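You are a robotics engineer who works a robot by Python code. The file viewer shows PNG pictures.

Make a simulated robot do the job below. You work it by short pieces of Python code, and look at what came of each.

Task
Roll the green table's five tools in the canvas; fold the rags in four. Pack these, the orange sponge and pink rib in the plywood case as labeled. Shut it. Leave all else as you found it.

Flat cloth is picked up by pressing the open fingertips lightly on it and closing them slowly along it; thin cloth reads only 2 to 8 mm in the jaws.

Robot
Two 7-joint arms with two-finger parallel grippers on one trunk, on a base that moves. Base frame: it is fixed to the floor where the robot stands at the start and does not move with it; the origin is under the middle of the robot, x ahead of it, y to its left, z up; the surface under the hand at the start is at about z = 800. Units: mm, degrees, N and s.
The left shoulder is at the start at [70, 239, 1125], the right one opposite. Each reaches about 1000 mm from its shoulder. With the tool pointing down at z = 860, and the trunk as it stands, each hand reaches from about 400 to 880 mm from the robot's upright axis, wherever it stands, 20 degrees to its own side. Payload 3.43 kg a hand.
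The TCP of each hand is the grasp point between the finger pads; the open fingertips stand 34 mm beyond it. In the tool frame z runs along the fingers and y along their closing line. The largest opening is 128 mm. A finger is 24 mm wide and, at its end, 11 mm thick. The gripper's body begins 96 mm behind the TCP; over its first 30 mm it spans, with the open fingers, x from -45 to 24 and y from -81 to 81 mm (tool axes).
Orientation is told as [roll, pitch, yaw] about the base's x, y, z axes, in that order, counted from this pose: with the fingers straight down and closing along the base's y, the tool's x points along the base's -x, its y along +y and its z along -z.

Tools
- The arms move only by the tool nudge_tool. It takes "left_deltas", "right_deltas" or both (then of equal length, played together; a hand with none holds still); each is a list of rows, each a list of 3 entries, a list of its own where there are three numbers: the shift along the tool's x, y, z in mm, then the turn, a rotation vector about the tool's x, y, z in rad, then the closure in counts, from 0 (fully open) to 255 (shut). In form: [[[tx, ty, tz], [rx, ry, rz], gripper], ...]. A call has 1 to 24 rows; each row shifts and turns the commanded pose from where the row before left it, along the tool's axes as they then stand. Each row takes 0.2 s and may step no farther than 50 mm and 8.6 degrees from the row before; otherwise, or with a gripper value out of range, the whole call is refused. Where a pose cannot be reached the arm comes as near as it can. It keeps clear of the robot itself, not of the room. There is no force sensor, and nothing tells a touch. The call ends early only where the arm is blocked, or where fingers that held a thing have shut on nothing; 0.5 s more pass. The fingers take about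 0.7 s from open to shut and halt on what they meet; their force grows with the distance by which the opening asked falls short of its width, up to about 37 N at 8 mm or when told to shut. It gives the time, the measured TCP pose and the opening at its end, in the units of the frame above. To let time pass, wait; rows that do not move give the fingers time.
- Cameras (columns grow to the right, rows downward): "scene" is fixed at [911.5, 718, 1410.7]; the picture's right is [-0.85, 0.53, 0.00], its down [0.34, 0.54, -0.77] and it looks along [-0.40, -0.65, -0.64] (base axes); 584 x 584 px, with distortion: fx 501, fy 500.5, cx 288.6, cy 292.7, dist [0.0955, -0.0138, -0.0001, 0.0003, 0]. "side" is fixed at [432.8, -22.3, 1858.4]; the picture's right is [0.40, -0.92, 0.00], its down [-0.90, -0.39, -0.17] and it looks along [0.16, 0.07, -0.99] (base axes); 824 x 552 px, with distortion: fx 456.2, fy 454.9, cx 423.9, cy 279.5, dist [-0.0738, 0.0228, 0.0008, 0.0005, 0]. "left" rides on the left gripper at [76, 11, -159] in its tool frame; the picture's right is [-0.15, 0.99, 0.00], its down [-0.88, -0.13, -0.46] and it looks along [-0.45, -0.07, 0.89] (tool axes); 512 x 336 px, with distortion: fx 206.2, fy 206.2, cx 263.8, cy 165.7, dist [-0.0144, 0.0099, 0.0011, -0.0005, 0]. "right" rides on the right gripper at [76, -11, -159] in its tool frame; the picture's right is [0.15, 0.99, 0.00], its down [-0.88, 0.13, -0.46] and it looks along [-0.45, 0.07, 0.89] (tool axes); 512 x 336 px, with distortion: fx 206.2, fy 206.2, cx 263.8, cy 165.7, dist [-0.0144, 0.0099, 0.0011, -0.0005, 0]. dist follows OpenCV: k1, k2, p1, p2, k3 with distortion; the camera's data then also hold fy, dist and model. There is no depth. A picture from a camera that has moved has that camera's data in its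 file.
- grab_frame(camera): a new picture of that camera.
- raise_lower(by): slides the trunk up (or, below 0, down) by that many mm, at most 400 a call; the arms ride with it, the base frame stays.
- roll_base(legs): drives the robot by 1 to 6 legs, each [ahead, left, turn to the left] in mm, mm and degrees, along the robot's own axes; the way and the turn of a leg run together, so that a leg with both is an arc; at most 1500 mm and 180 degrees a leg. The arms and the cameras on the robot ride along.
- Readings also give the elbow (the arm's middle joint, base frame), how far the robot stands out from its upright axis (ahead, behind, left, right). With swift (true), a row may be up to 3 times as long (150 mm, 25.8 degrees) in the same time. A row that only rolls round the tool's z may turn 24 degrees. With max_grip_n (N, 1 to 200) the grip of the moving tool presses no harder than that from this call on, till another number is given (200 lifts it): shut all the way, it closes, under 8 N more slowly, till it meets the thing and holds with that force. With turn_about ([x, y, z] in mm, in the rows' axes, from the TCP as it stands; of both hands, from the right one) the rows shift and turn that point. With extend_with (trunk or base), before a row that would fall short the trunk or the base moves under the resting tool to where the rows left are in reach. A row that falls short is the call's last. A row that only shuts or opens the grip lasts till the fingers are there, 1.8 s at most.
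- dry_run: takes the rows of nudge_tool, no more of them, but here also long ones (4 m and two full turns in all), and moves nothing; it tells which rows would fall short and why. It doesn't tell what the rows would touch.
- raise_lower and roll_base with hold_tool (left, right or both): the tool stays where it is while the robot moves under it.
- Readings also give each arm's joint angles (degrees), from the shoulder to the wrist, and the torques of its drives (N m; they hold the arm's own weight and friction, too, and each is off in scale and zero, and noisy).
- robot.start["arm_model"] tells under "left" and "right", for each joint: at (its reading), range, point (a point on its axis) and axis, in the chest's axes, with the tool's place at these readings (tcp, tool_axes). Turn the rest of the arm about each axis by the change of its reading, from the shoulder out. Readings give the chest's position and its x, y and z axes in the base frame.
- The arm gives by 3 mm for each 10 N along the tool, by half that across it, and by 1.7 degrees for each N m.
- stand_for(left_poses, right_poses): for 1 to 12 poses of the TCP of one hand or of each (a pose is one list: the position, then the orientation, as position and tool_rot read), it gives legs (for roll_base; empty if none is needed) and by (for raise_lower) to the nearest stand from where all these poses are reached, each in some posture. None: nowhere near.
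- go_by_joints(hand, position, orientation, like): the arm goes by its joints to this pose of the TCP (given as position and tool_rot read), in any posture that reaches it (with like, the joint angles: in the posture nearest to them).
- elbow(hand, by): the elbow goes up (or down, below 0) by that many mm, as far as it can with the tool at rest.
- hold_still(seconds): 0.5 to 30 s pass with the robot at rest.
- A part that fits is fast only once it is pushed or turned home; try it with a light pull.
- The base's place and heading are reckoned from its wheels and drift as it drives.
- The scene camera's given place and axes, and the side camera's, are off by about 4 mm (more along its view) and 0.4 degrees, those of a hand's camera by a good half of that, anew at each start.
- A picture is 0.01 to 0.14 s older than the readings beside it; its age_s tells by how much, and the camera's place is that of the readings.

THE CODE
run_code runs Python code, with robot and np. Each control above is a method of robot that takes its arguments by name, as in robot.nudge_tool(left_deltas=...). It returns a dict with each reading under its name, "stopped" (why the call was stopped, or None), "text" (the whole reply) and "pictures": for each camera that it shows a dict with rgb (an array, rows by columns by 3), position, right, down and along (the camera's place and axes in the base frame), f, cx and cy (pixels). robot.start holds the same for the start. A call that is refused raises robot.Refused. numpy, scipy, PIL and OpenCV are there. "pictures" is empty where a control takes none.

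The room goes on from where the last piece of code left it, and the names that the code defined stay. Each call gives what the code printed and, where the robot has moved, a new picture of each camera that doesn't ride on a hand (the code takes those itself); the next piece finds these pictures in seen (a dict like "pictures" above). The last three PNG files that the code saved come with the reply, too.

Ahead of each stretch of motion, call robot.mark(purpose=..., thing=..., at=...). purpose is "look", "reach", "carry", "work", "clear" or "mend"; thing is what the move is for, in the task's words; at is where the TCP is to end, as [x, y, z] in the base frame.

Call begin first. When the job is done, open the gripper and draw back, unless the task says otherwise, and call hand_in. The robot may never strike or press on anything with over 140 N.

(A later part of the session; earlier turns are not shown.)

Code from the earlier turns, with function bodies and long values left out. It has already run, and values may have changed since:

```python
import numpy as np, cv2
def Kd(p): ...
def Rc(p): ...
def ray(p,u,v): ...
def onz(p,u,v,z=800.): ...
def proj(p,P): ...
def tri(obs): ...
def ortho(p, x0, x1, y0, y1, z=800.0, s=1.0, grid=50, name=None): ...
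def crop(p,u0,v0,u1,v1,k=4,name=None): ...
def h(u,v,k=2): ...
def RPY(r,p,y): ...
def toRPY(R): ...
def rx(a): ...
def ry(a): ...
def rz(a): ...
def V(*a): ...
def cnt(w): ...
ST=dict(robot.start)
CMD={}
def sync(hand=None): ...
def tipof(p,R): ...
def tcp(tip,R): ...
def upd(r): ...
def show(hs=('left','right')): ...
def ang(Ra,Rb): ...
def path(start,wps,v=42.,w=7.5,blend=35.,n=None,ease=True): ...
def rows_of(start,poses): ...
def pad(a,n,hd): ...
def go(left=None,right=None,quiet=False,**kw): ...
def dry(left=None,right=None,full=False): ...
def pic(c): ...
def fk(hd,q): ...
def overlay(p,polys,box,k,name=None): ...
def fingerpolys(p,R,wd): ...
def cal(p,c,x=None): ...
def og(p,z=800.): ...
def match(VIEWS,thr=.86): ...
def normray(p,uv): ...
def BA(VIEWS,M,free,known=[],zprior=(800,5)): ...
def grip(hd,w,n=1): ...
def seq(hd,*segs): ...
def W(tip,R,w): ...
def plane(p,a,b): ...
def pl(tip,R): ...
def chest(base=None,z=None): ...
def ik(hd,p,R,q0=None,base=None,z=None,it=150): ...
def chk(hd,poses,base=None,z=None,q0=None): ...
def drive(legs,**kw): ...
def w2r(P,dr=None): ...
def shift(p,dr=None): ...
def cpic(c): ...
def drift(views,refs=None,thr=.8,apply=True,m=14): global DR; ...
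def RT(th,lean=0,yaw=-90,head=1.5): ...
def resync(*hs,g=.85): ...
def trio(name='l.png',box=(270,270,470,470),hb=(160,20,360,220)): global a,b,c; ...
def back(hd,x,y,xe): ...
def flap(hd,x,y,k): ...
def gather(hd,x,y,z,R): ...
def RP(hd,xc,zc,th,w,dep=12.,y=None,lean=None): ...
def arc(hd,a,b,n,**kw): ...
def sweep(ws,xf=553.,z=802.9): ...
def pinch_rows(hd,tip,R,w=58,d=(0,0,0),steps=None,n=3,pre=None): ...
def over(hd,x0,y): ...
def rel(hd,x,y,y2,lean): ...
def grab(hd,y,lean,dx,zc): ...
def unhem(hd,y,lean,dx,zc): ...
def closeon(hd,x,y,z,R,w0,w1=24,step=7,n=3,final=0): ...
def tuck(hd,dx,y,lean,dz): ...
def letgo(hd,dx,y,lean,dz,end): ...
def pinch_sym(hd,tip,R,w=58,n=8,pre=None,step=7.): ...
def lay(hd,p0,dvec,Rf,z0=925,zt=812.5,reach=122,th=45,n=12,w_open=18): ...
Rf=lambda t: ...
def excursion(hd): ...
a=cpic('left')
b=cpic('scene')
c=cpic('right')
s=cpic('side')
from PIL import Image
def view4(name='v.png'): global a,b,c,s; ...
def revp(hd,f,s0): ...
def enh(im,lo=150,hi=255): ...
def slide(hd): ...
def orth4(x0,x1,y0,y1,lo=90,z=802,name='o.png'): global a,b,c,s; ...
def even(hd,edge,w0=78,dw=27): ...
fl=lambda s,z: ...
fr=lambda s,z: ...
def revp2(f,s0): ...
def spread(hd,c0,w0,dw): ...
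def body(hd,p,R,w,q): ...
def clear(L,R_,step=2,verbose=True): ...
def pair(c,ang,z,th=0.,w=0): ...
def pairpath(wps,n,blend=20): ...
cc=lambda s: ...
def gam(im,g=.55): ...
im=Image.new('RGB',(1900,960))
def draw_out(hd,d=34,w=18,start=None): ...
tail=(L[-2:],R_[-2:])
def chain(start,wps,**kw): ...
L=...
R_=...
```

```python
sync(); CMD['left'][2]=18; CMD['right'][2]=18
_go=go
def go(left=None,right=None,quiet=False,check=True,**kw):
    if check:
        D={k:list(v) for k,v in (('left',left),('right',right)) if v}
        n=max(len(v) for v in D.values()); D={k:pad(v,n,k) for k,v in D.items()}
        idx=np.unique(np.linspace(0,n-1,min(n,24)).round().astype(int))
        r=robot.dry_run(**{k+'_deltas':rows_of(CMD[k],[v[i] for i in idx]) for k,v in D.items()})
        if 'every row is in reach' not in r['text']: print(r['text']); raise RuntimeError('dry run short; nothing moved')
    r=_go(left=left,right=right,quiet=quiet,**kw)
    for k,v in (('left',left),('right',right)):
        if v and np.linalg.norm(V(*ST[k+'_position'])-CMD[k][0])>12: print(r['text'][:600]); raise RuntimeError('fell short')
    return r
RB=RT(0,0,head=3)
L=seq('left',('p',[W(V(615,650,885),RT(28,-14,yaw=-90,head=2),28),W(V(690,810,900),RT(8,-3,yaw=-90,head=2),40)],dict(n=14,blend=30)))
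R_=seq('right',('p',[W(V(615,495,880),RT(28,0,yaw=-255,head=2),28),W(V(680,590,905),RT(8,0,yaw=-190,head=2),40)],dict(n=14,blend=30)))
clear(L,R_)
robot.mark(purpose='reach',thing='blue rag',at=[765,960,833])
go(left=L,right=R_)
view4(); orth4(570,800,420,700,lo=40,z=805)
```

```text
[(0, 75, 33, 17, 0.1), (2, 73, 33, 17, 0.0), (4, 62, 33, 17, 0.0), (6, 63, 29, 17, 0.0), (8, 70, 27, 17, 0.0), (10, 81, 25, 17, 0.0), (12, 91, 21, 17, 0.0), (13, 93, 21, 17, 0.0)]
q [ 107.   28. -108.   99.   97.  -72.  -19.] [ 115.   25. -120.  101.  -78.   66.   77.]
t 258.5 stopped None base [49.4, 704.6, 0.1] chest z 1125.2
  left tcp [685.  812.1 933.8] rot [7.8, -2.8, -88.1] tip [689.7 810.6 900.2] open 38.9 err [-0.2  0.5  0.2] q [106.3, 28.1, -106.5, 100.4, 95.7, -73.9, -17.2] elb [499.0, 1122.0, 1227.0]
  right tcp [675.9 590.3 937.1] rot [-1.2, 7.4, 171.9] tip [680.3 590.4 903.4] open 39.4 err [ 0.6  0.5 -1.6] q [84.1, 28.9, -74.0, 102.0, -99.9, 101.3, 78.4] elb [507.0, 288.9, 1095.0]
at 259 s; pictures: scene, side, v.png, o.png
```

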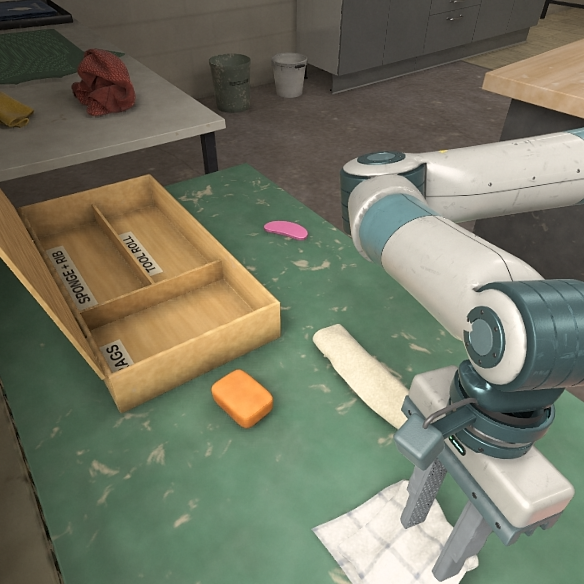

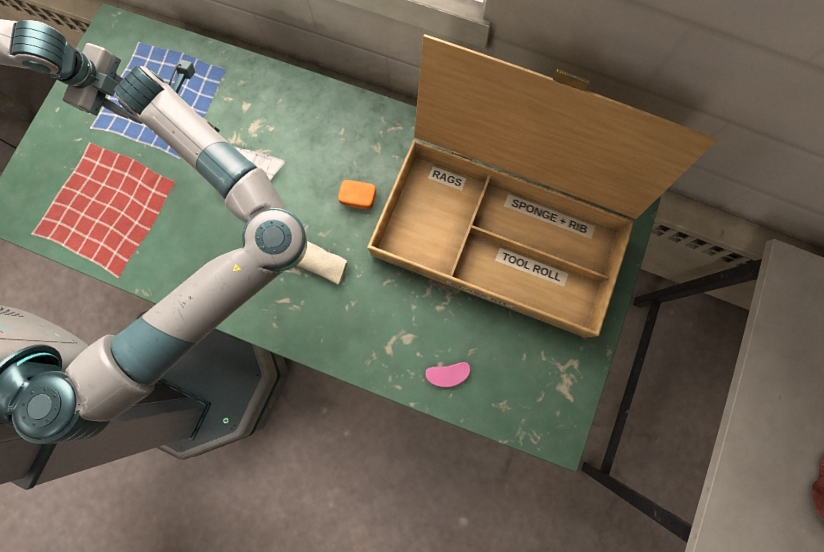

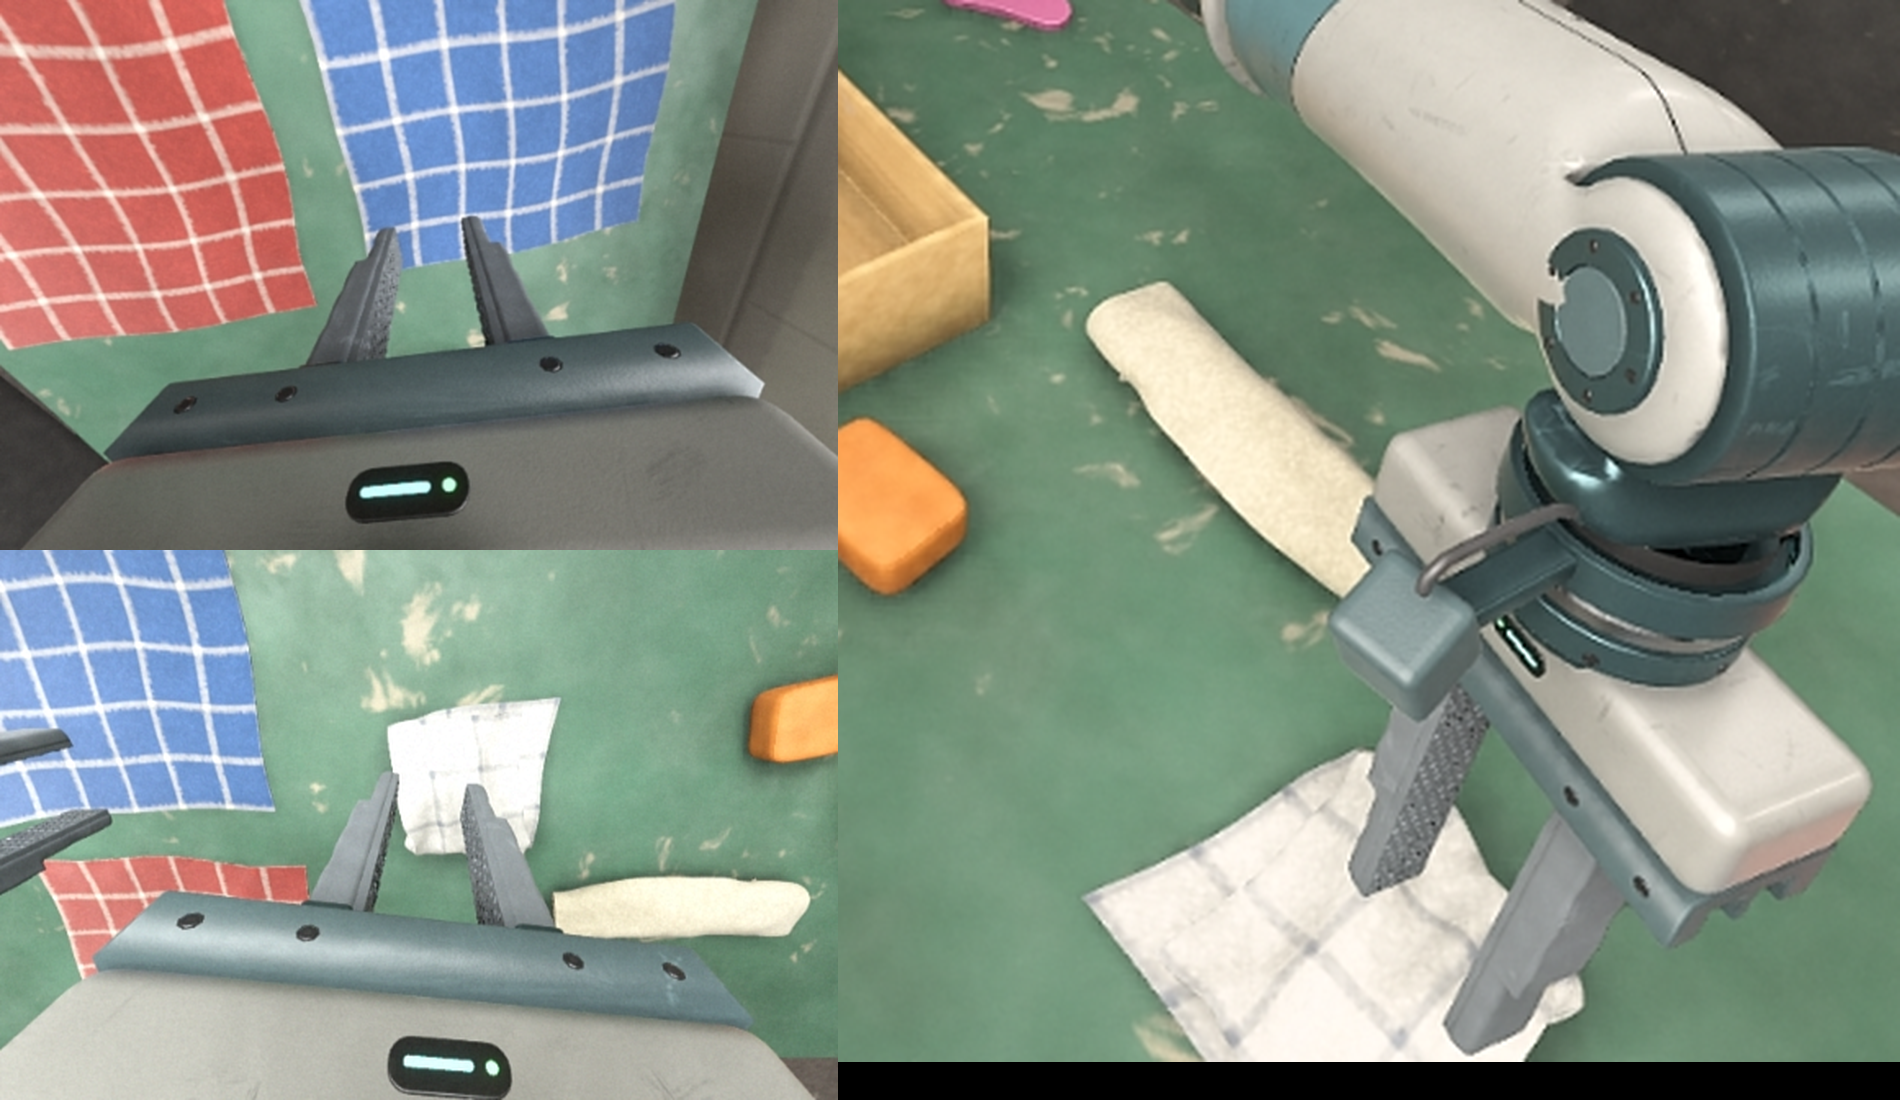

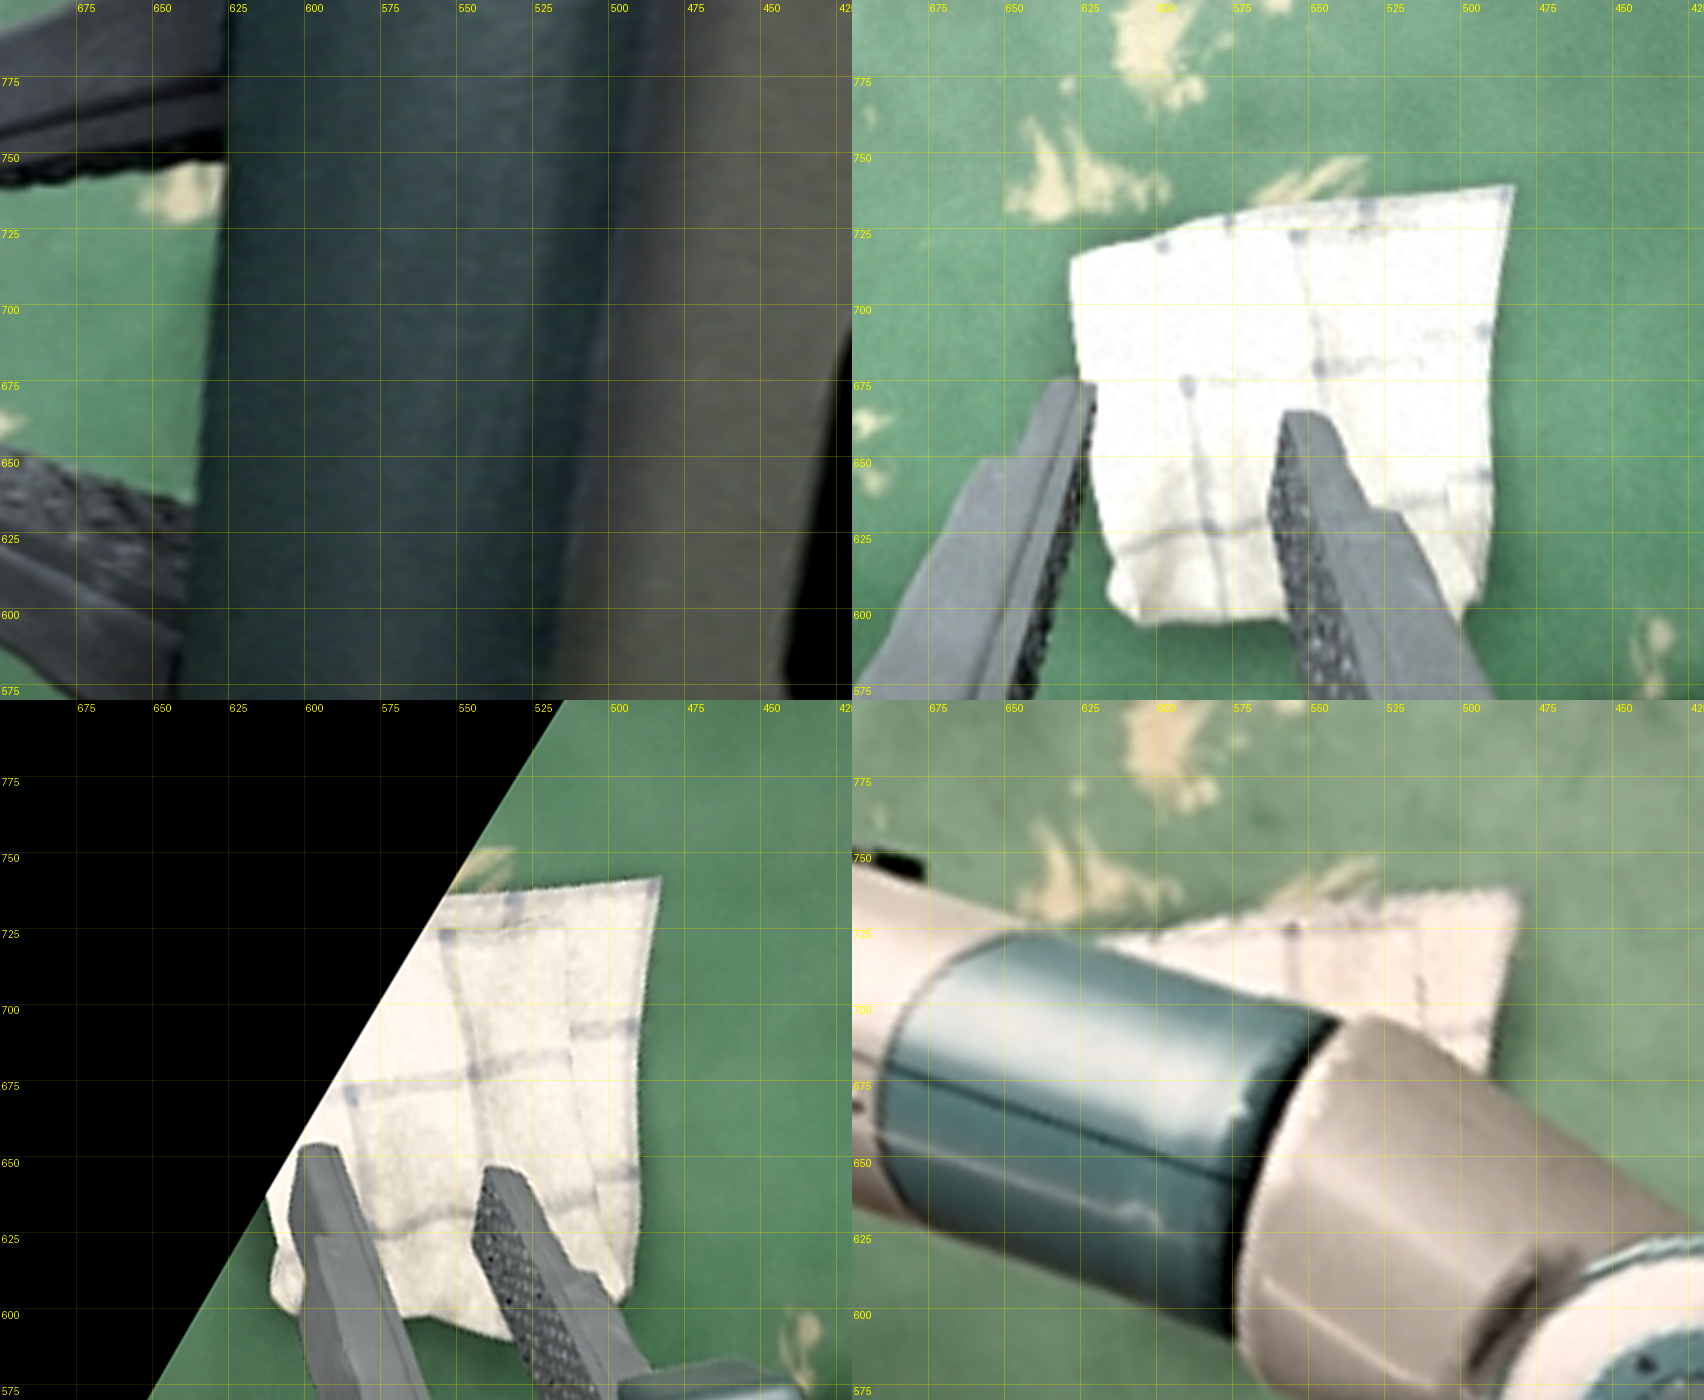

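```python
im=Image.new('RGB',(1920,960))
im.paste(ortho(a,610,930,715,1035,801,3,25),(0,0)); im.paste(ortho(c,610,930,715,1035,801,3,25),(960,0)); im.save('o.png')
```

```text
at 259 s; pictures: o.png
```

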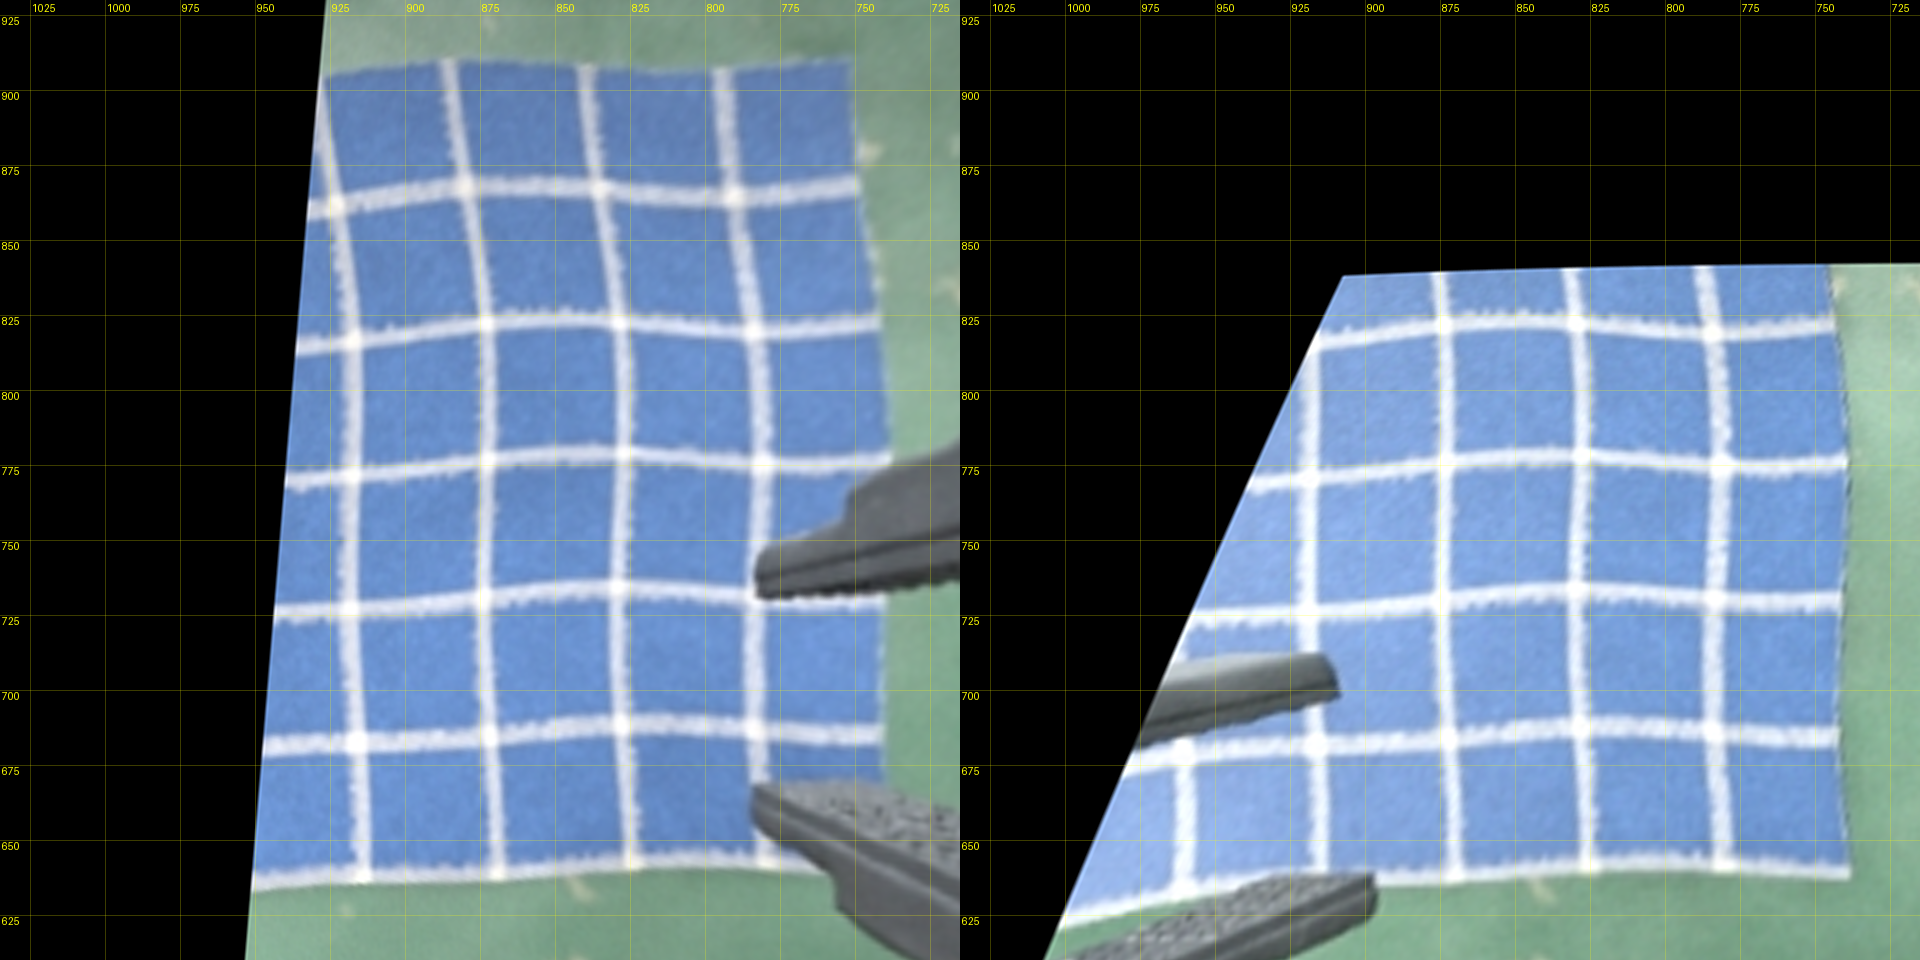

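```python
def pinch2(hd,tip,R,w=38,n=8,pre=None,step=6.,drift=V(0,0,0)):
    tip=np.array(tip,float)
    o=seq(hd,('p',(pre or [])+[W(tip+V(0,0,14),R,w)],dict(n=n,blend=25)))
    o+=[W(tip+V(0,0,6),R,w),W(tip+V(0,0,1.2),R,w),W(tip+V(0,0,.4),R,w)]
    ws=list(np.arange(w-step,9,-step))+[0]
    for i,s_ in enumerate(ws): o.append(W(tip+drift*(i+1)/len(ws),R,s_))
    return o+[o[-1]]
RB=RT(0,0,head=2.8)
bL=V(769,961,799); bR=V(777.6,786,799); dr=V(.15,-3,0)
L=pinch2('left',bL,RB,38,n=16,pre=[W(V(750,935,880),RT(2,0,head=2.8),38)],drift=dr)
R_=pinch2('right',bR,RB,38,n=16,pre=[W(V(755,725,880),RT(2,0,yaw=-118,head=2.8),38)],drift=dr)
clear(L,R_)
robot.mark(purpose='reach',thing='blue rag',at=[float(v) for v in L[-1][0]])
go(left=L,right=R_)
view4()
```

```text
[(0, 95, 21, 17, 0.0), (2, 98, 23, 35, 0.0), (4, 98, 21, 35, 0.0), (6, 102, 19, 35, 0.0), (8, 86, 12, 53, 0.0), (10, 64, 12, 53, 0.0), (12, 44, 14, 53, 0.0), (14, 27, 13, 53, 0.0), (16, 24, 13, 53, 0.0), (18, 24, 13, 53, 0.0), (20, 24, 13, 53, 0.0), (22, 24, 13, 53, 0.0), (24, 24, 13, 53, 0.0), (24, 24, 13, 53, 0.0)]
q [  95.   32. -110.   74.   99.  -75.  -47.] [  82.   -6.  -82.   45. -102.   91.  -42.]
t 269.5 stopped None base [49.4, 704.6, 0.1] chest z 1125.5
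  left tcp [767.9 959.7 835.5] rot [0.1, 0.0, -86.9] tip [768.  959.7 801.5] open 2.2 err [-1.2  1.7  2.5] q [96.1, 32.2, -110.0, 75.7, 99.2, -75.1, -45.4] elb [497.0, 1150.0, 1155.0]
  right tcp [778.6 786.1 835.7] rot [0.0, 0.1, -87.0] tip [778.6 786.2 801.7] open 3.4 err [0.9 3.1 2.7] q [83.3, -5.4, -84.2, 46.4, -99.3, 89.8, -41.5] elb [540.0, 541.0, 1080.0]
at 270 s; pictures: scene, side, v.png
```

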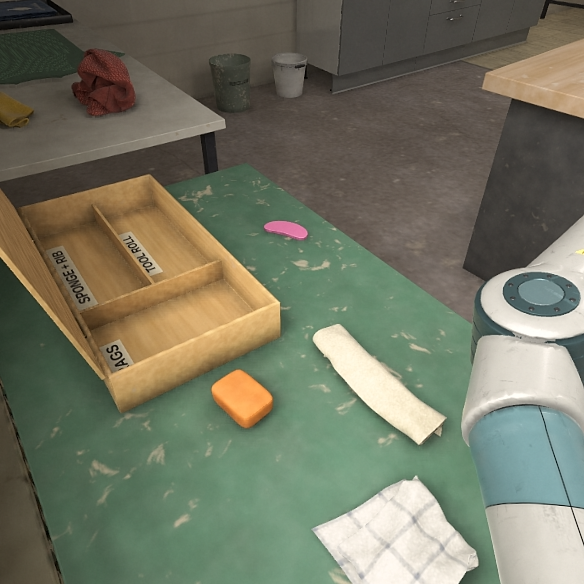

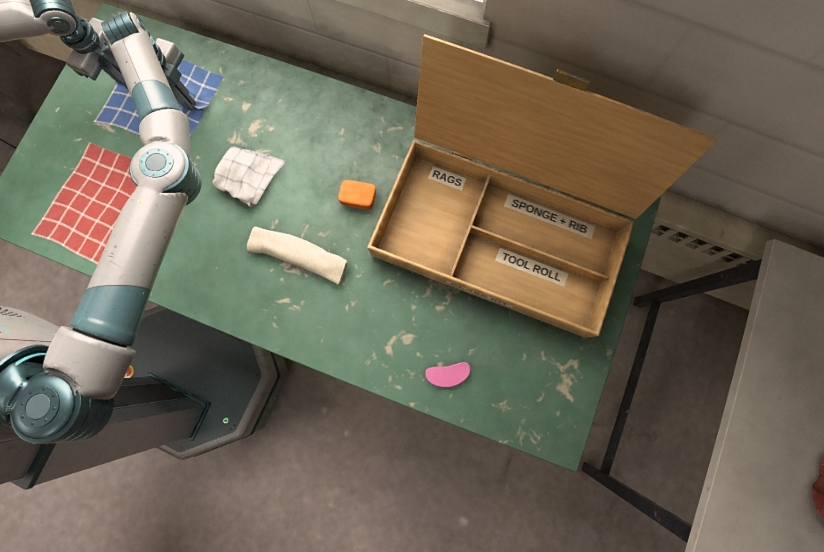

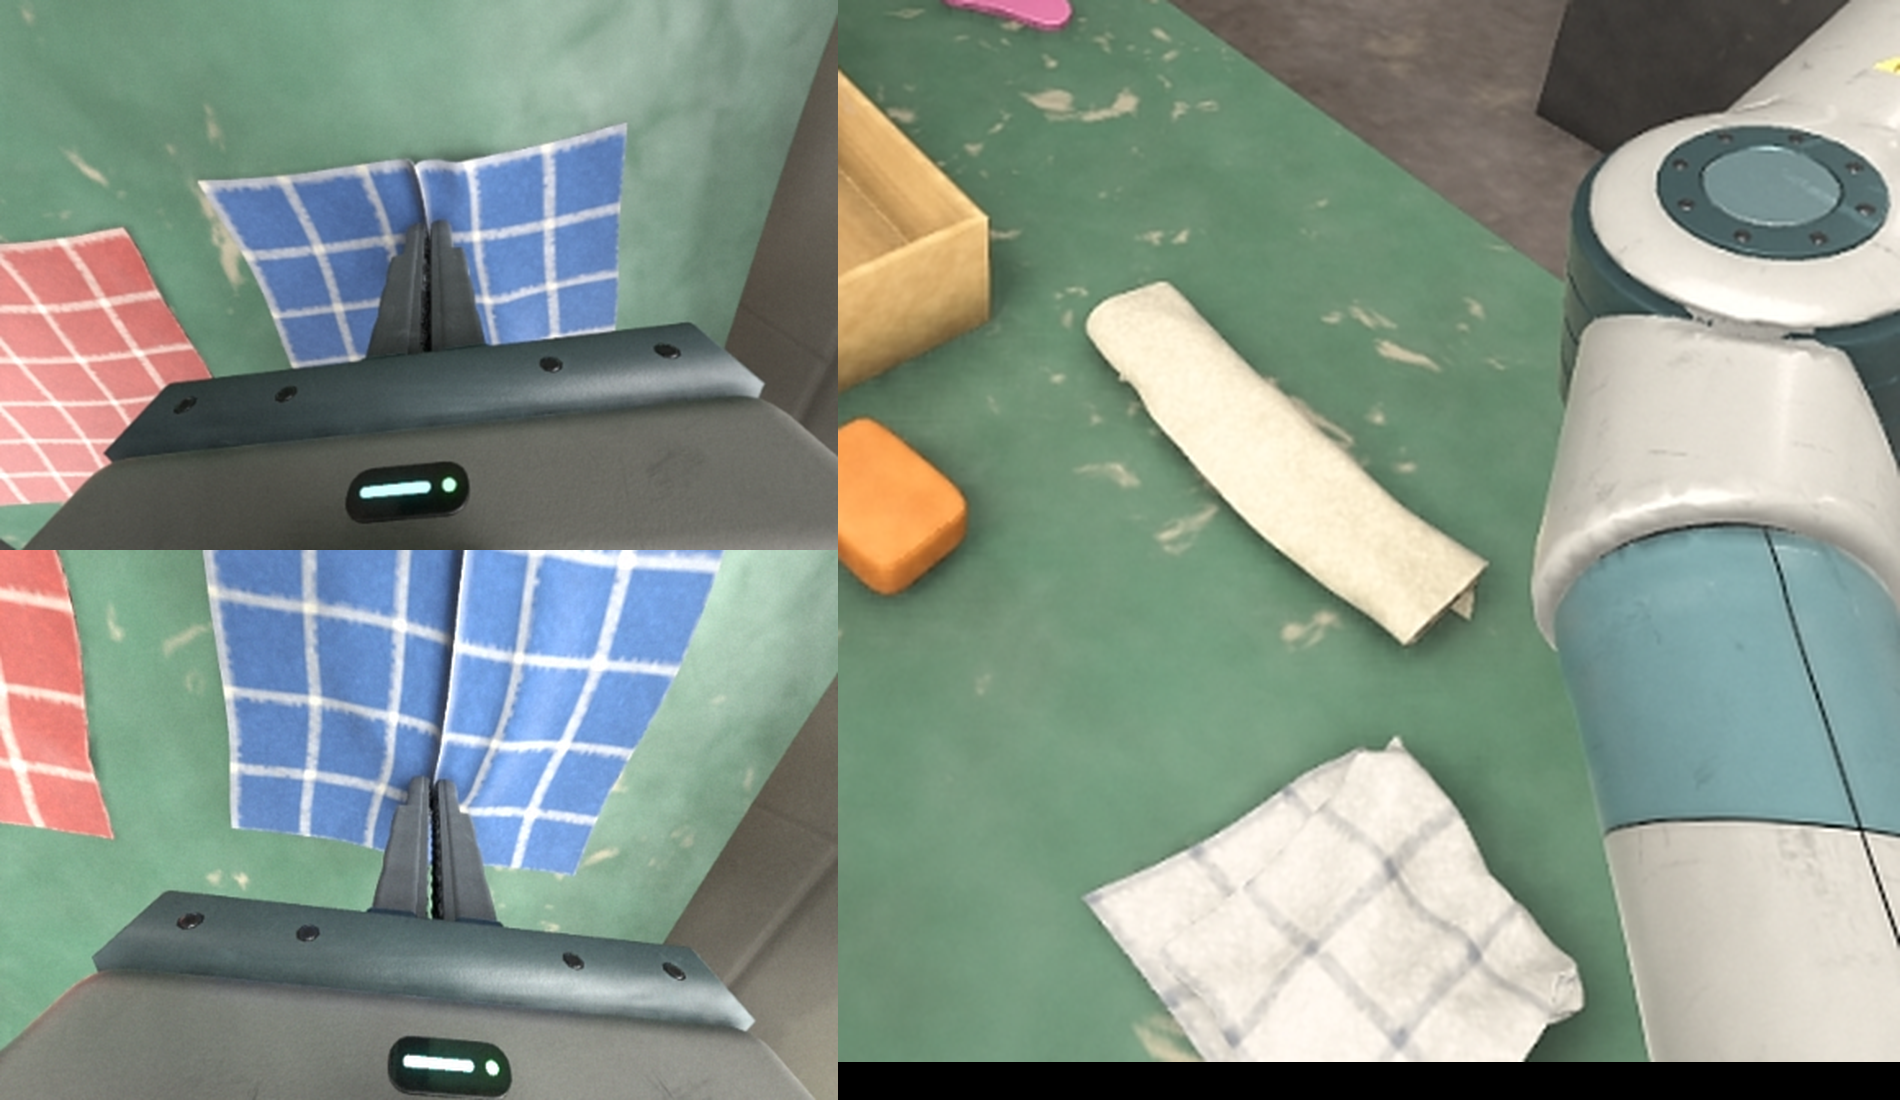

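```python
c0=V(773.3,872,0)
PAIR={'left':(V(-4.4,88,0),RB),'right':(V(4.4,-88,0),RB)}
cc=lambda s:c0+V(-s,-.049*s,0)
L1,R1=pairpath([(cc(0),0,800,0),(cc(0),0,860,2),(cc(2),0,926,6)],n=7)
L2,R2=pairpath([(cc(2),0,926,6),(cc(20),0,906,16),(cc(70),0,862,29),(cc(124),0,812.5,43)],n=12)
clear(L1+L2,R1+R2); dry(left=L1+L2,right=R1+R2)
robot.mark(purpose='work',thing='blue rag',at=[float(v) for v in L2[-1][0]])
go(left=L1,right=R1)
view4()
```

```text
[(0, 25, 13, 53, 0.1), (2, 25, 13, 53, 0.0), (4, 25, 13, 53, 0.0), (6, 25, 13, 53, 0.0), (8, 25, 13, 53, 0.0), (10, 25, 13, 53, 0.0), (12, 25, 13, 53, 0.0), (14, 25, 13, 53, 0.0), (16, 25, 13, 53, 0.0), (18, 25, 13, 53, 0.0), (18, 25, 13, 53, 0.0)]
q [  93.   51. -118.  135.   28.  -73.   13.] [  83.    7. -101.  114. -142.   96.   16.]
every row is in reach
t 271.5 stopped None base [49.4, 704.6, 0.1] chest z 1125.1
  left tcp [762.4 961.4 960.1] rot [6.0, -0.4, -87.0] tip [766.  961.4 926.3] open 2.2 err [-1.   1.5  0.7] q [106.5, 36.1, -106.5, 83.5, 99.5, -80.6, -41.5] elb [471.0, 1175.0, 1220.0]
  right tcp [773.6 785.7 958.1] rot [5.7, -0.3, -87.1] tip [777.  785.7 924.3] open 2.2 err [ 1.5  1.8 -2.2] q [92.5, -1.9, -81.6, 57.3, -97.5, 95.2, -34.4] elb [545.0, 515.0, 1149.0]
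at 273 s; pictures: scene, side, v.png
```

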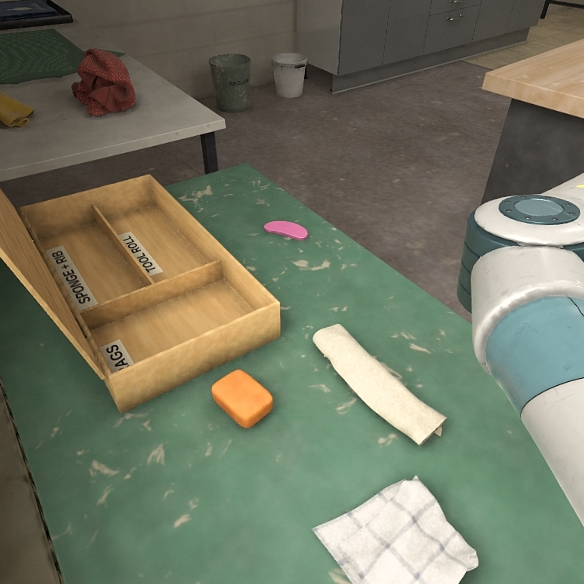

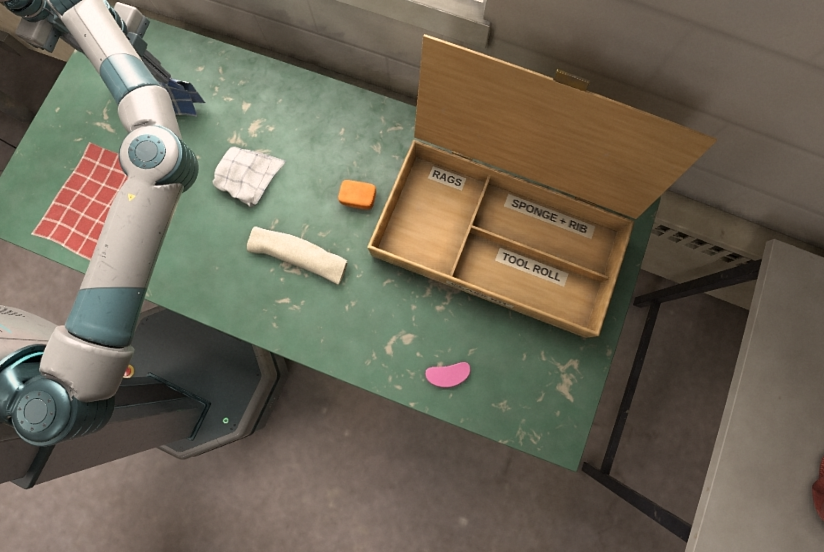

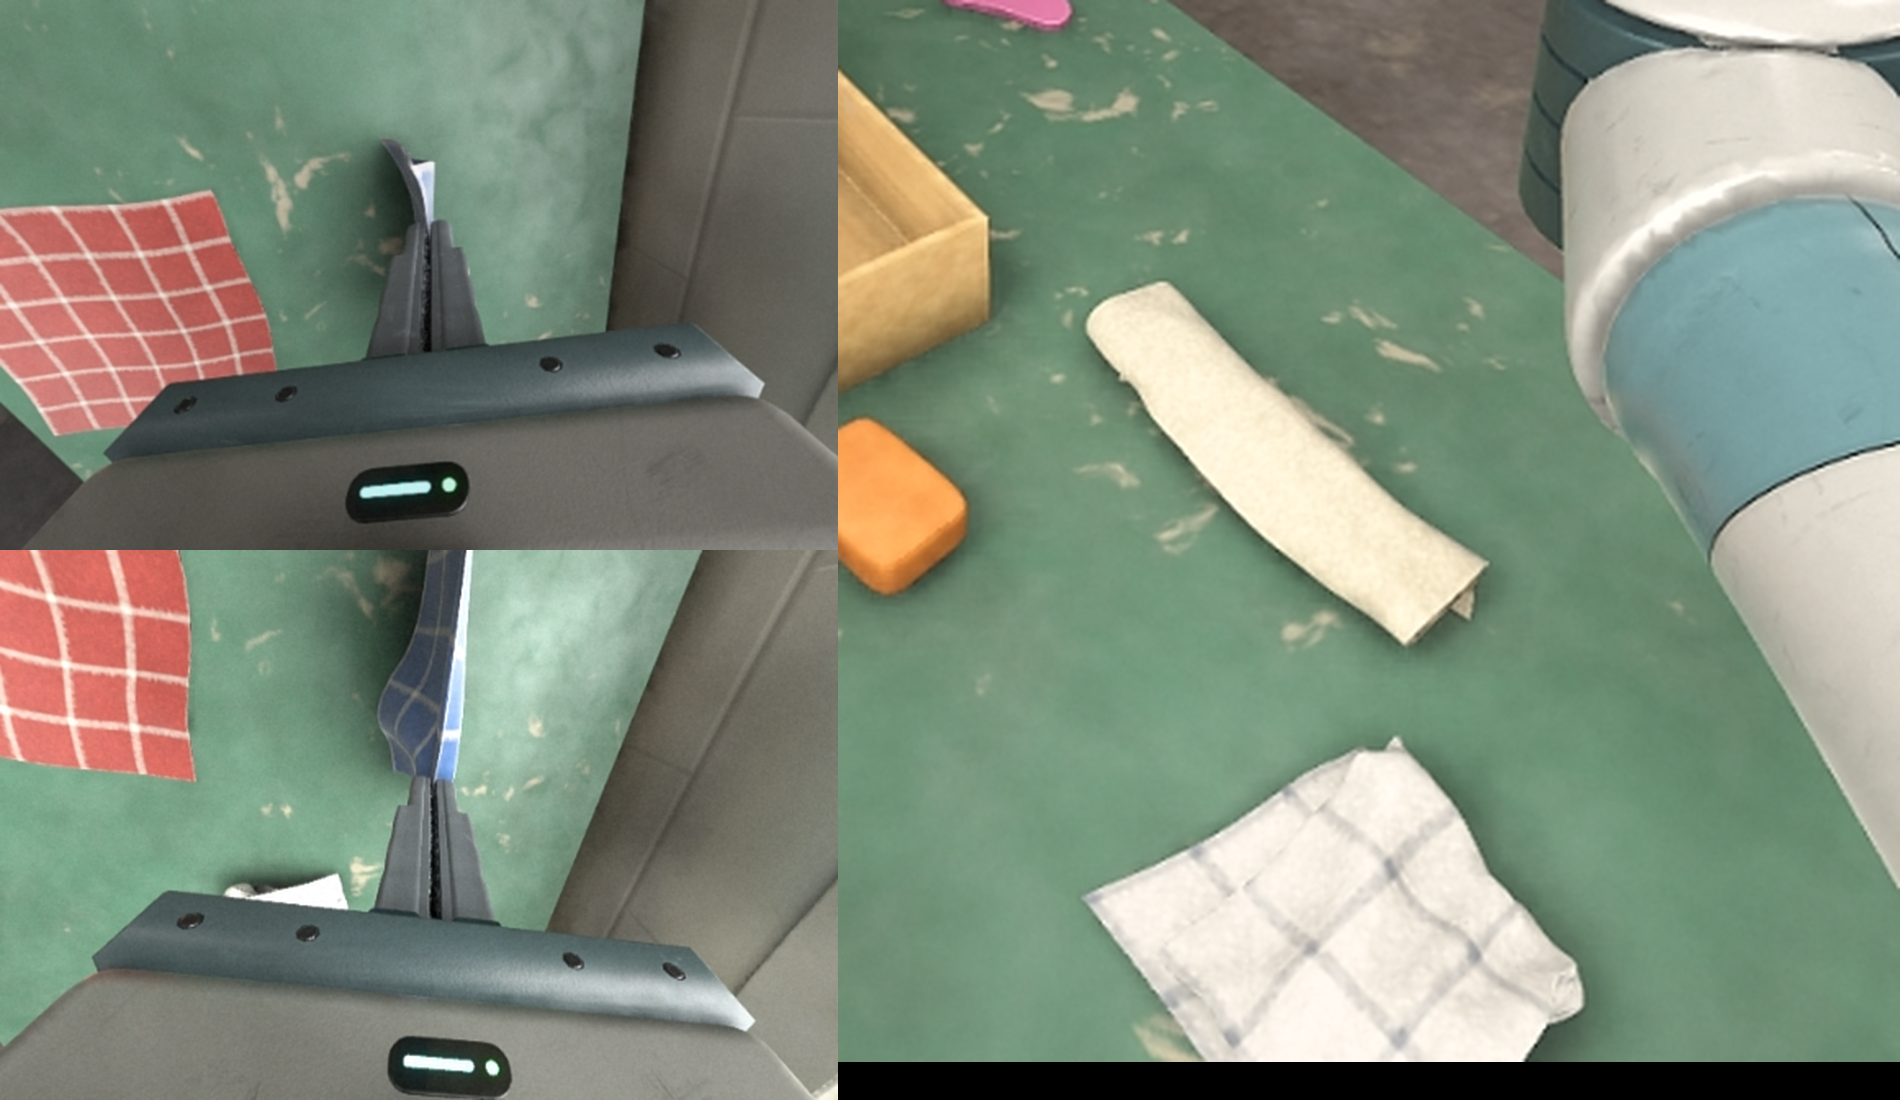

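```python
L,R_=pairpath([(cc(2),0,926,6),(cc(15),0,932,12),(cc(33),0,906,20),(cc(78),0,861,31),(cc(128),0,812.5,42)],n=14)
def letgo(L,R_,c,ang,th,z):
    for ds,dz,w in((.7,0,0),(1.5,2,18),(3.5,4.5,18),(10,13,18),(19,25,18)):
        l,r=pair(c(ds),ang,z+dz,th,w); L.append(l); R_.append(r)
letgo(L,R_,lambda d:cc(128+d),0,42,812.5)
RN=RT(24,0,yaw=-180,head=2.8); RF=RT(0,0,yaw=-180,head=2.8)
L3=chain(L[-1],[W(V(660,950,872),RT(24,0,yaw=-105,head=2.8),26),W(V(745,915,870),RT(6,0,yaw=-150,head=2.8),38),W(V(768,870,840),RF,38)],n=16,blend=30)
R3=chain(R_[-1],[W(V(640,785,868),RT(34,0,yaw=-108,head=2.8),26),W(V(645,825,865),RT(27,0,yaw=-155,head=2.8),38),W(V(652,864,843),RN,38)],n=16,blend=30)
clear(L+L3,R_+R3); dry(left=L+L3,right=R_+R3)
clear(L+L3+[W(V(768,870,800),RF,38),W(V(768,870,895),RF,0)],R_+R3+[W(V(655,864,805),RN,38),W(V(655,864,898),RN,0)],1)
```

```text
[(0, 25, 13, 53, 0.0), (2, 25, 13, 53, 0.0), (4, 25, 13, 53, 0.0), (6, 25, 13, 53, 0.0), (8, 25, 13, 53, 0.1), (10, 25, 13, 53, 0.1), (12, 25, 13, 53, 0.0), (14, 25, 13, 53, 0.0), (16, 25, 13, 53, 0.1), (18, 25, 13, 53, 0.0), (20, 23, 13, 53, 0.0), (22, 22, 14, 53, 0.0), (24, 21, 14, 53, 0.0), (26, 27, 12, 53, 0.0), (28, 39, 12, 53, 0.0), (30, 42, 12, 53, 0.0), (32, 33, 9, 53, 0.0), (34, 27, 8, 53, 0.0), (34, 27, 8, 53, 0.0)]
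q [ 100.   23. -111.   74.  104.  -76. -130.] [  73.   -4.  -76.   93. -131.  104.   84.]
every row is in reach
[(0, 25, 13, 53, 0.0), (1, 25, 13, 53, 0.0), (2, 25, 13, 53, 0.0), (3, 25, 13, 53, 0.0), (4, 25, 13, 53, 0.0), (5, 25, 13, 53, 0.0), (6, 25, 13, 53, 0.0), (7, 25, 13, 53, 0.0), (8, 25, 13, 53, 0.0), (9, 25, 13, 53, 0.0), (10, 25, 13, 53, 0.0), (11, 25, 13, 53, 0.0), (12, 25, 13, 53, 0.0), (13, 25, 13, 53, 0.0), (14, 25, 13, 53, 0.0), (15, 25, 13, 53, 0.0), (16, 25, 13, 53, 0.0), (17, 25, 13, 53, 0.0), (18, 25, 13, 53, 0.0), (19, 24, 13, 53, 0.0), (20, 23, 13, 53, 0.0), (21, 22, 14, 53, 0.0), (22, 22, 14, 53, 0.0), (23, 21, 14, 53, 0.0), (24, 21, 14, 53, 0.0), (25, 23, 12, 53, 0.0), (26, 27, 12, 53, 0.0), (27, 32, 12, 53, 0.0), (28, 39, 12, 53, 0.0), (29, 44, 12, 53, 0.0), (30, 42, 12, 53, 0.0), (31, 39, 9, 53, 0.0), (32, 33, 9, 53, 0.0), (33, 29, 8, 53, 0.0), (34, 27, 8, 53, 0.1), (35, 28, 8, 53, 0.0), (36, 20, 8, 53, 0.0), (36, 20, 8, 53, 0.0)]
q [ 104.   23. -109.   73.  106.  -81. -131.] [  78.   -5.  -73.   93. -127.  107.   84.]
at 273 s; pictures: scene, side
```

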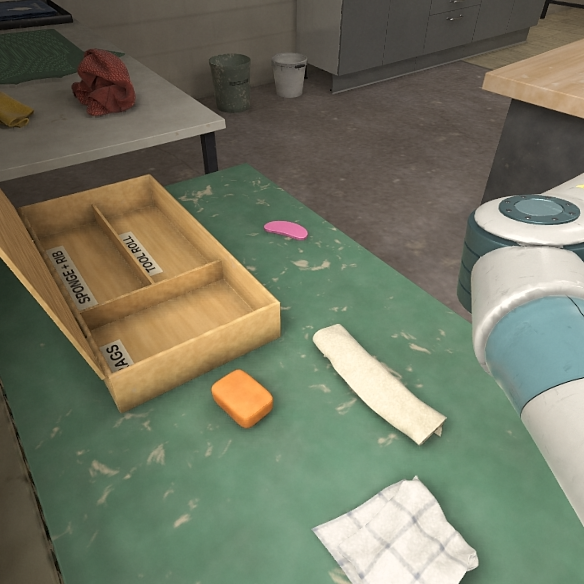

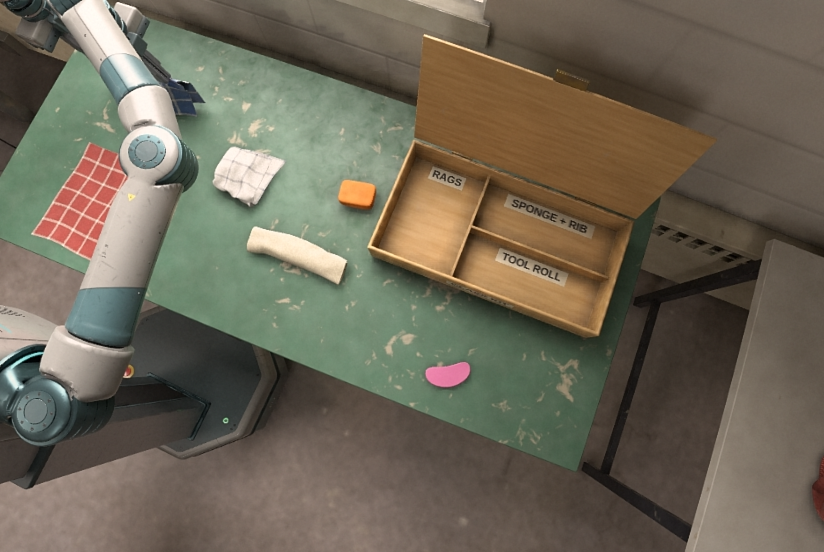

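```python
print([j['range'] for j in robot.start['arm_model']['right']['joints']] if 'joints' in robot.start['arm_model']['right'] else str(robot.start['arm_model']['right'])[:900])
robot.mark(purpose='work',thing='blue rag',at=[float(v) for v in L[14][0]])
go(left=L[:15],right=R_[:15])
orth4(600,830,715,1035,lo=0,z=802)
```

```text
{'at': [103.7, 31.18, -91.1, 78.97, -79.72, 97.98, -131.61], 'range': [[-66.0, 170.0], [-23.0, 147.0], [-147.0, 147.0], [2.0, 144.0], [-164.0, 164.0], [-115.0, 115.0], [-172.0, 172.0]], 'point': [[65.0, -164.0, 0.5], [65.0, -240.2, 0.5], [171.7, -306.7, 27.0], [437.2, -434.1, 92.2], [531.4, -376.2, 113.7], [681.6, -206.7, 146.7], [682.1, -206.7, 91.7]], 'axis': [[0.0, -1.0, -0.0006], [0.2412, 0.0006, -0.9705], [0.8303, -0.5178, 0.206], [-0.2314, 0.0159, 0.9727], [0.6564, 0.7405, 0.1441], [-0.7478, 0.6639, -0.0053], [0.0076, 0.0005, -1.0]], 'slides': [False, False, False, False, False, False, False], 'tcp': [683.4, -206.6, -89.3], 'tool_axes': [[-1.0, -0.0001, -0.0076], [-0.0001, 1.0, 0.0005], [0.0076, 0.0005, -1.0]]}
t 276.7 stopped None base [49.4, 704.6, 0.1] chest z 1125.2
  left tcp [617.3 953.9 836.4] rot [41.5, -1.9, -87.7] tip [639.8 954.  810.9] open 2.2 err [-1.3  0.2  1.6] q [93.2, 52.0, -116.5, 136.4, 29.9, -74.7, 12.6] elb [406.0, 1267.0, 1127.0]
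  right tcp [626.2 778.2 839.4] rot [41.2, -2.0, -87.8] tip [648.6 778.2 813.8] open 2.2 err [ 1.1  0.5 -1.3] q [83.2, 6.6, -100.5, 114.2, -140.0, 96.6, 16.3] elb [544.0, 451.0, 1069.0]
at 277 s; pictures: scene, side, o.png
```

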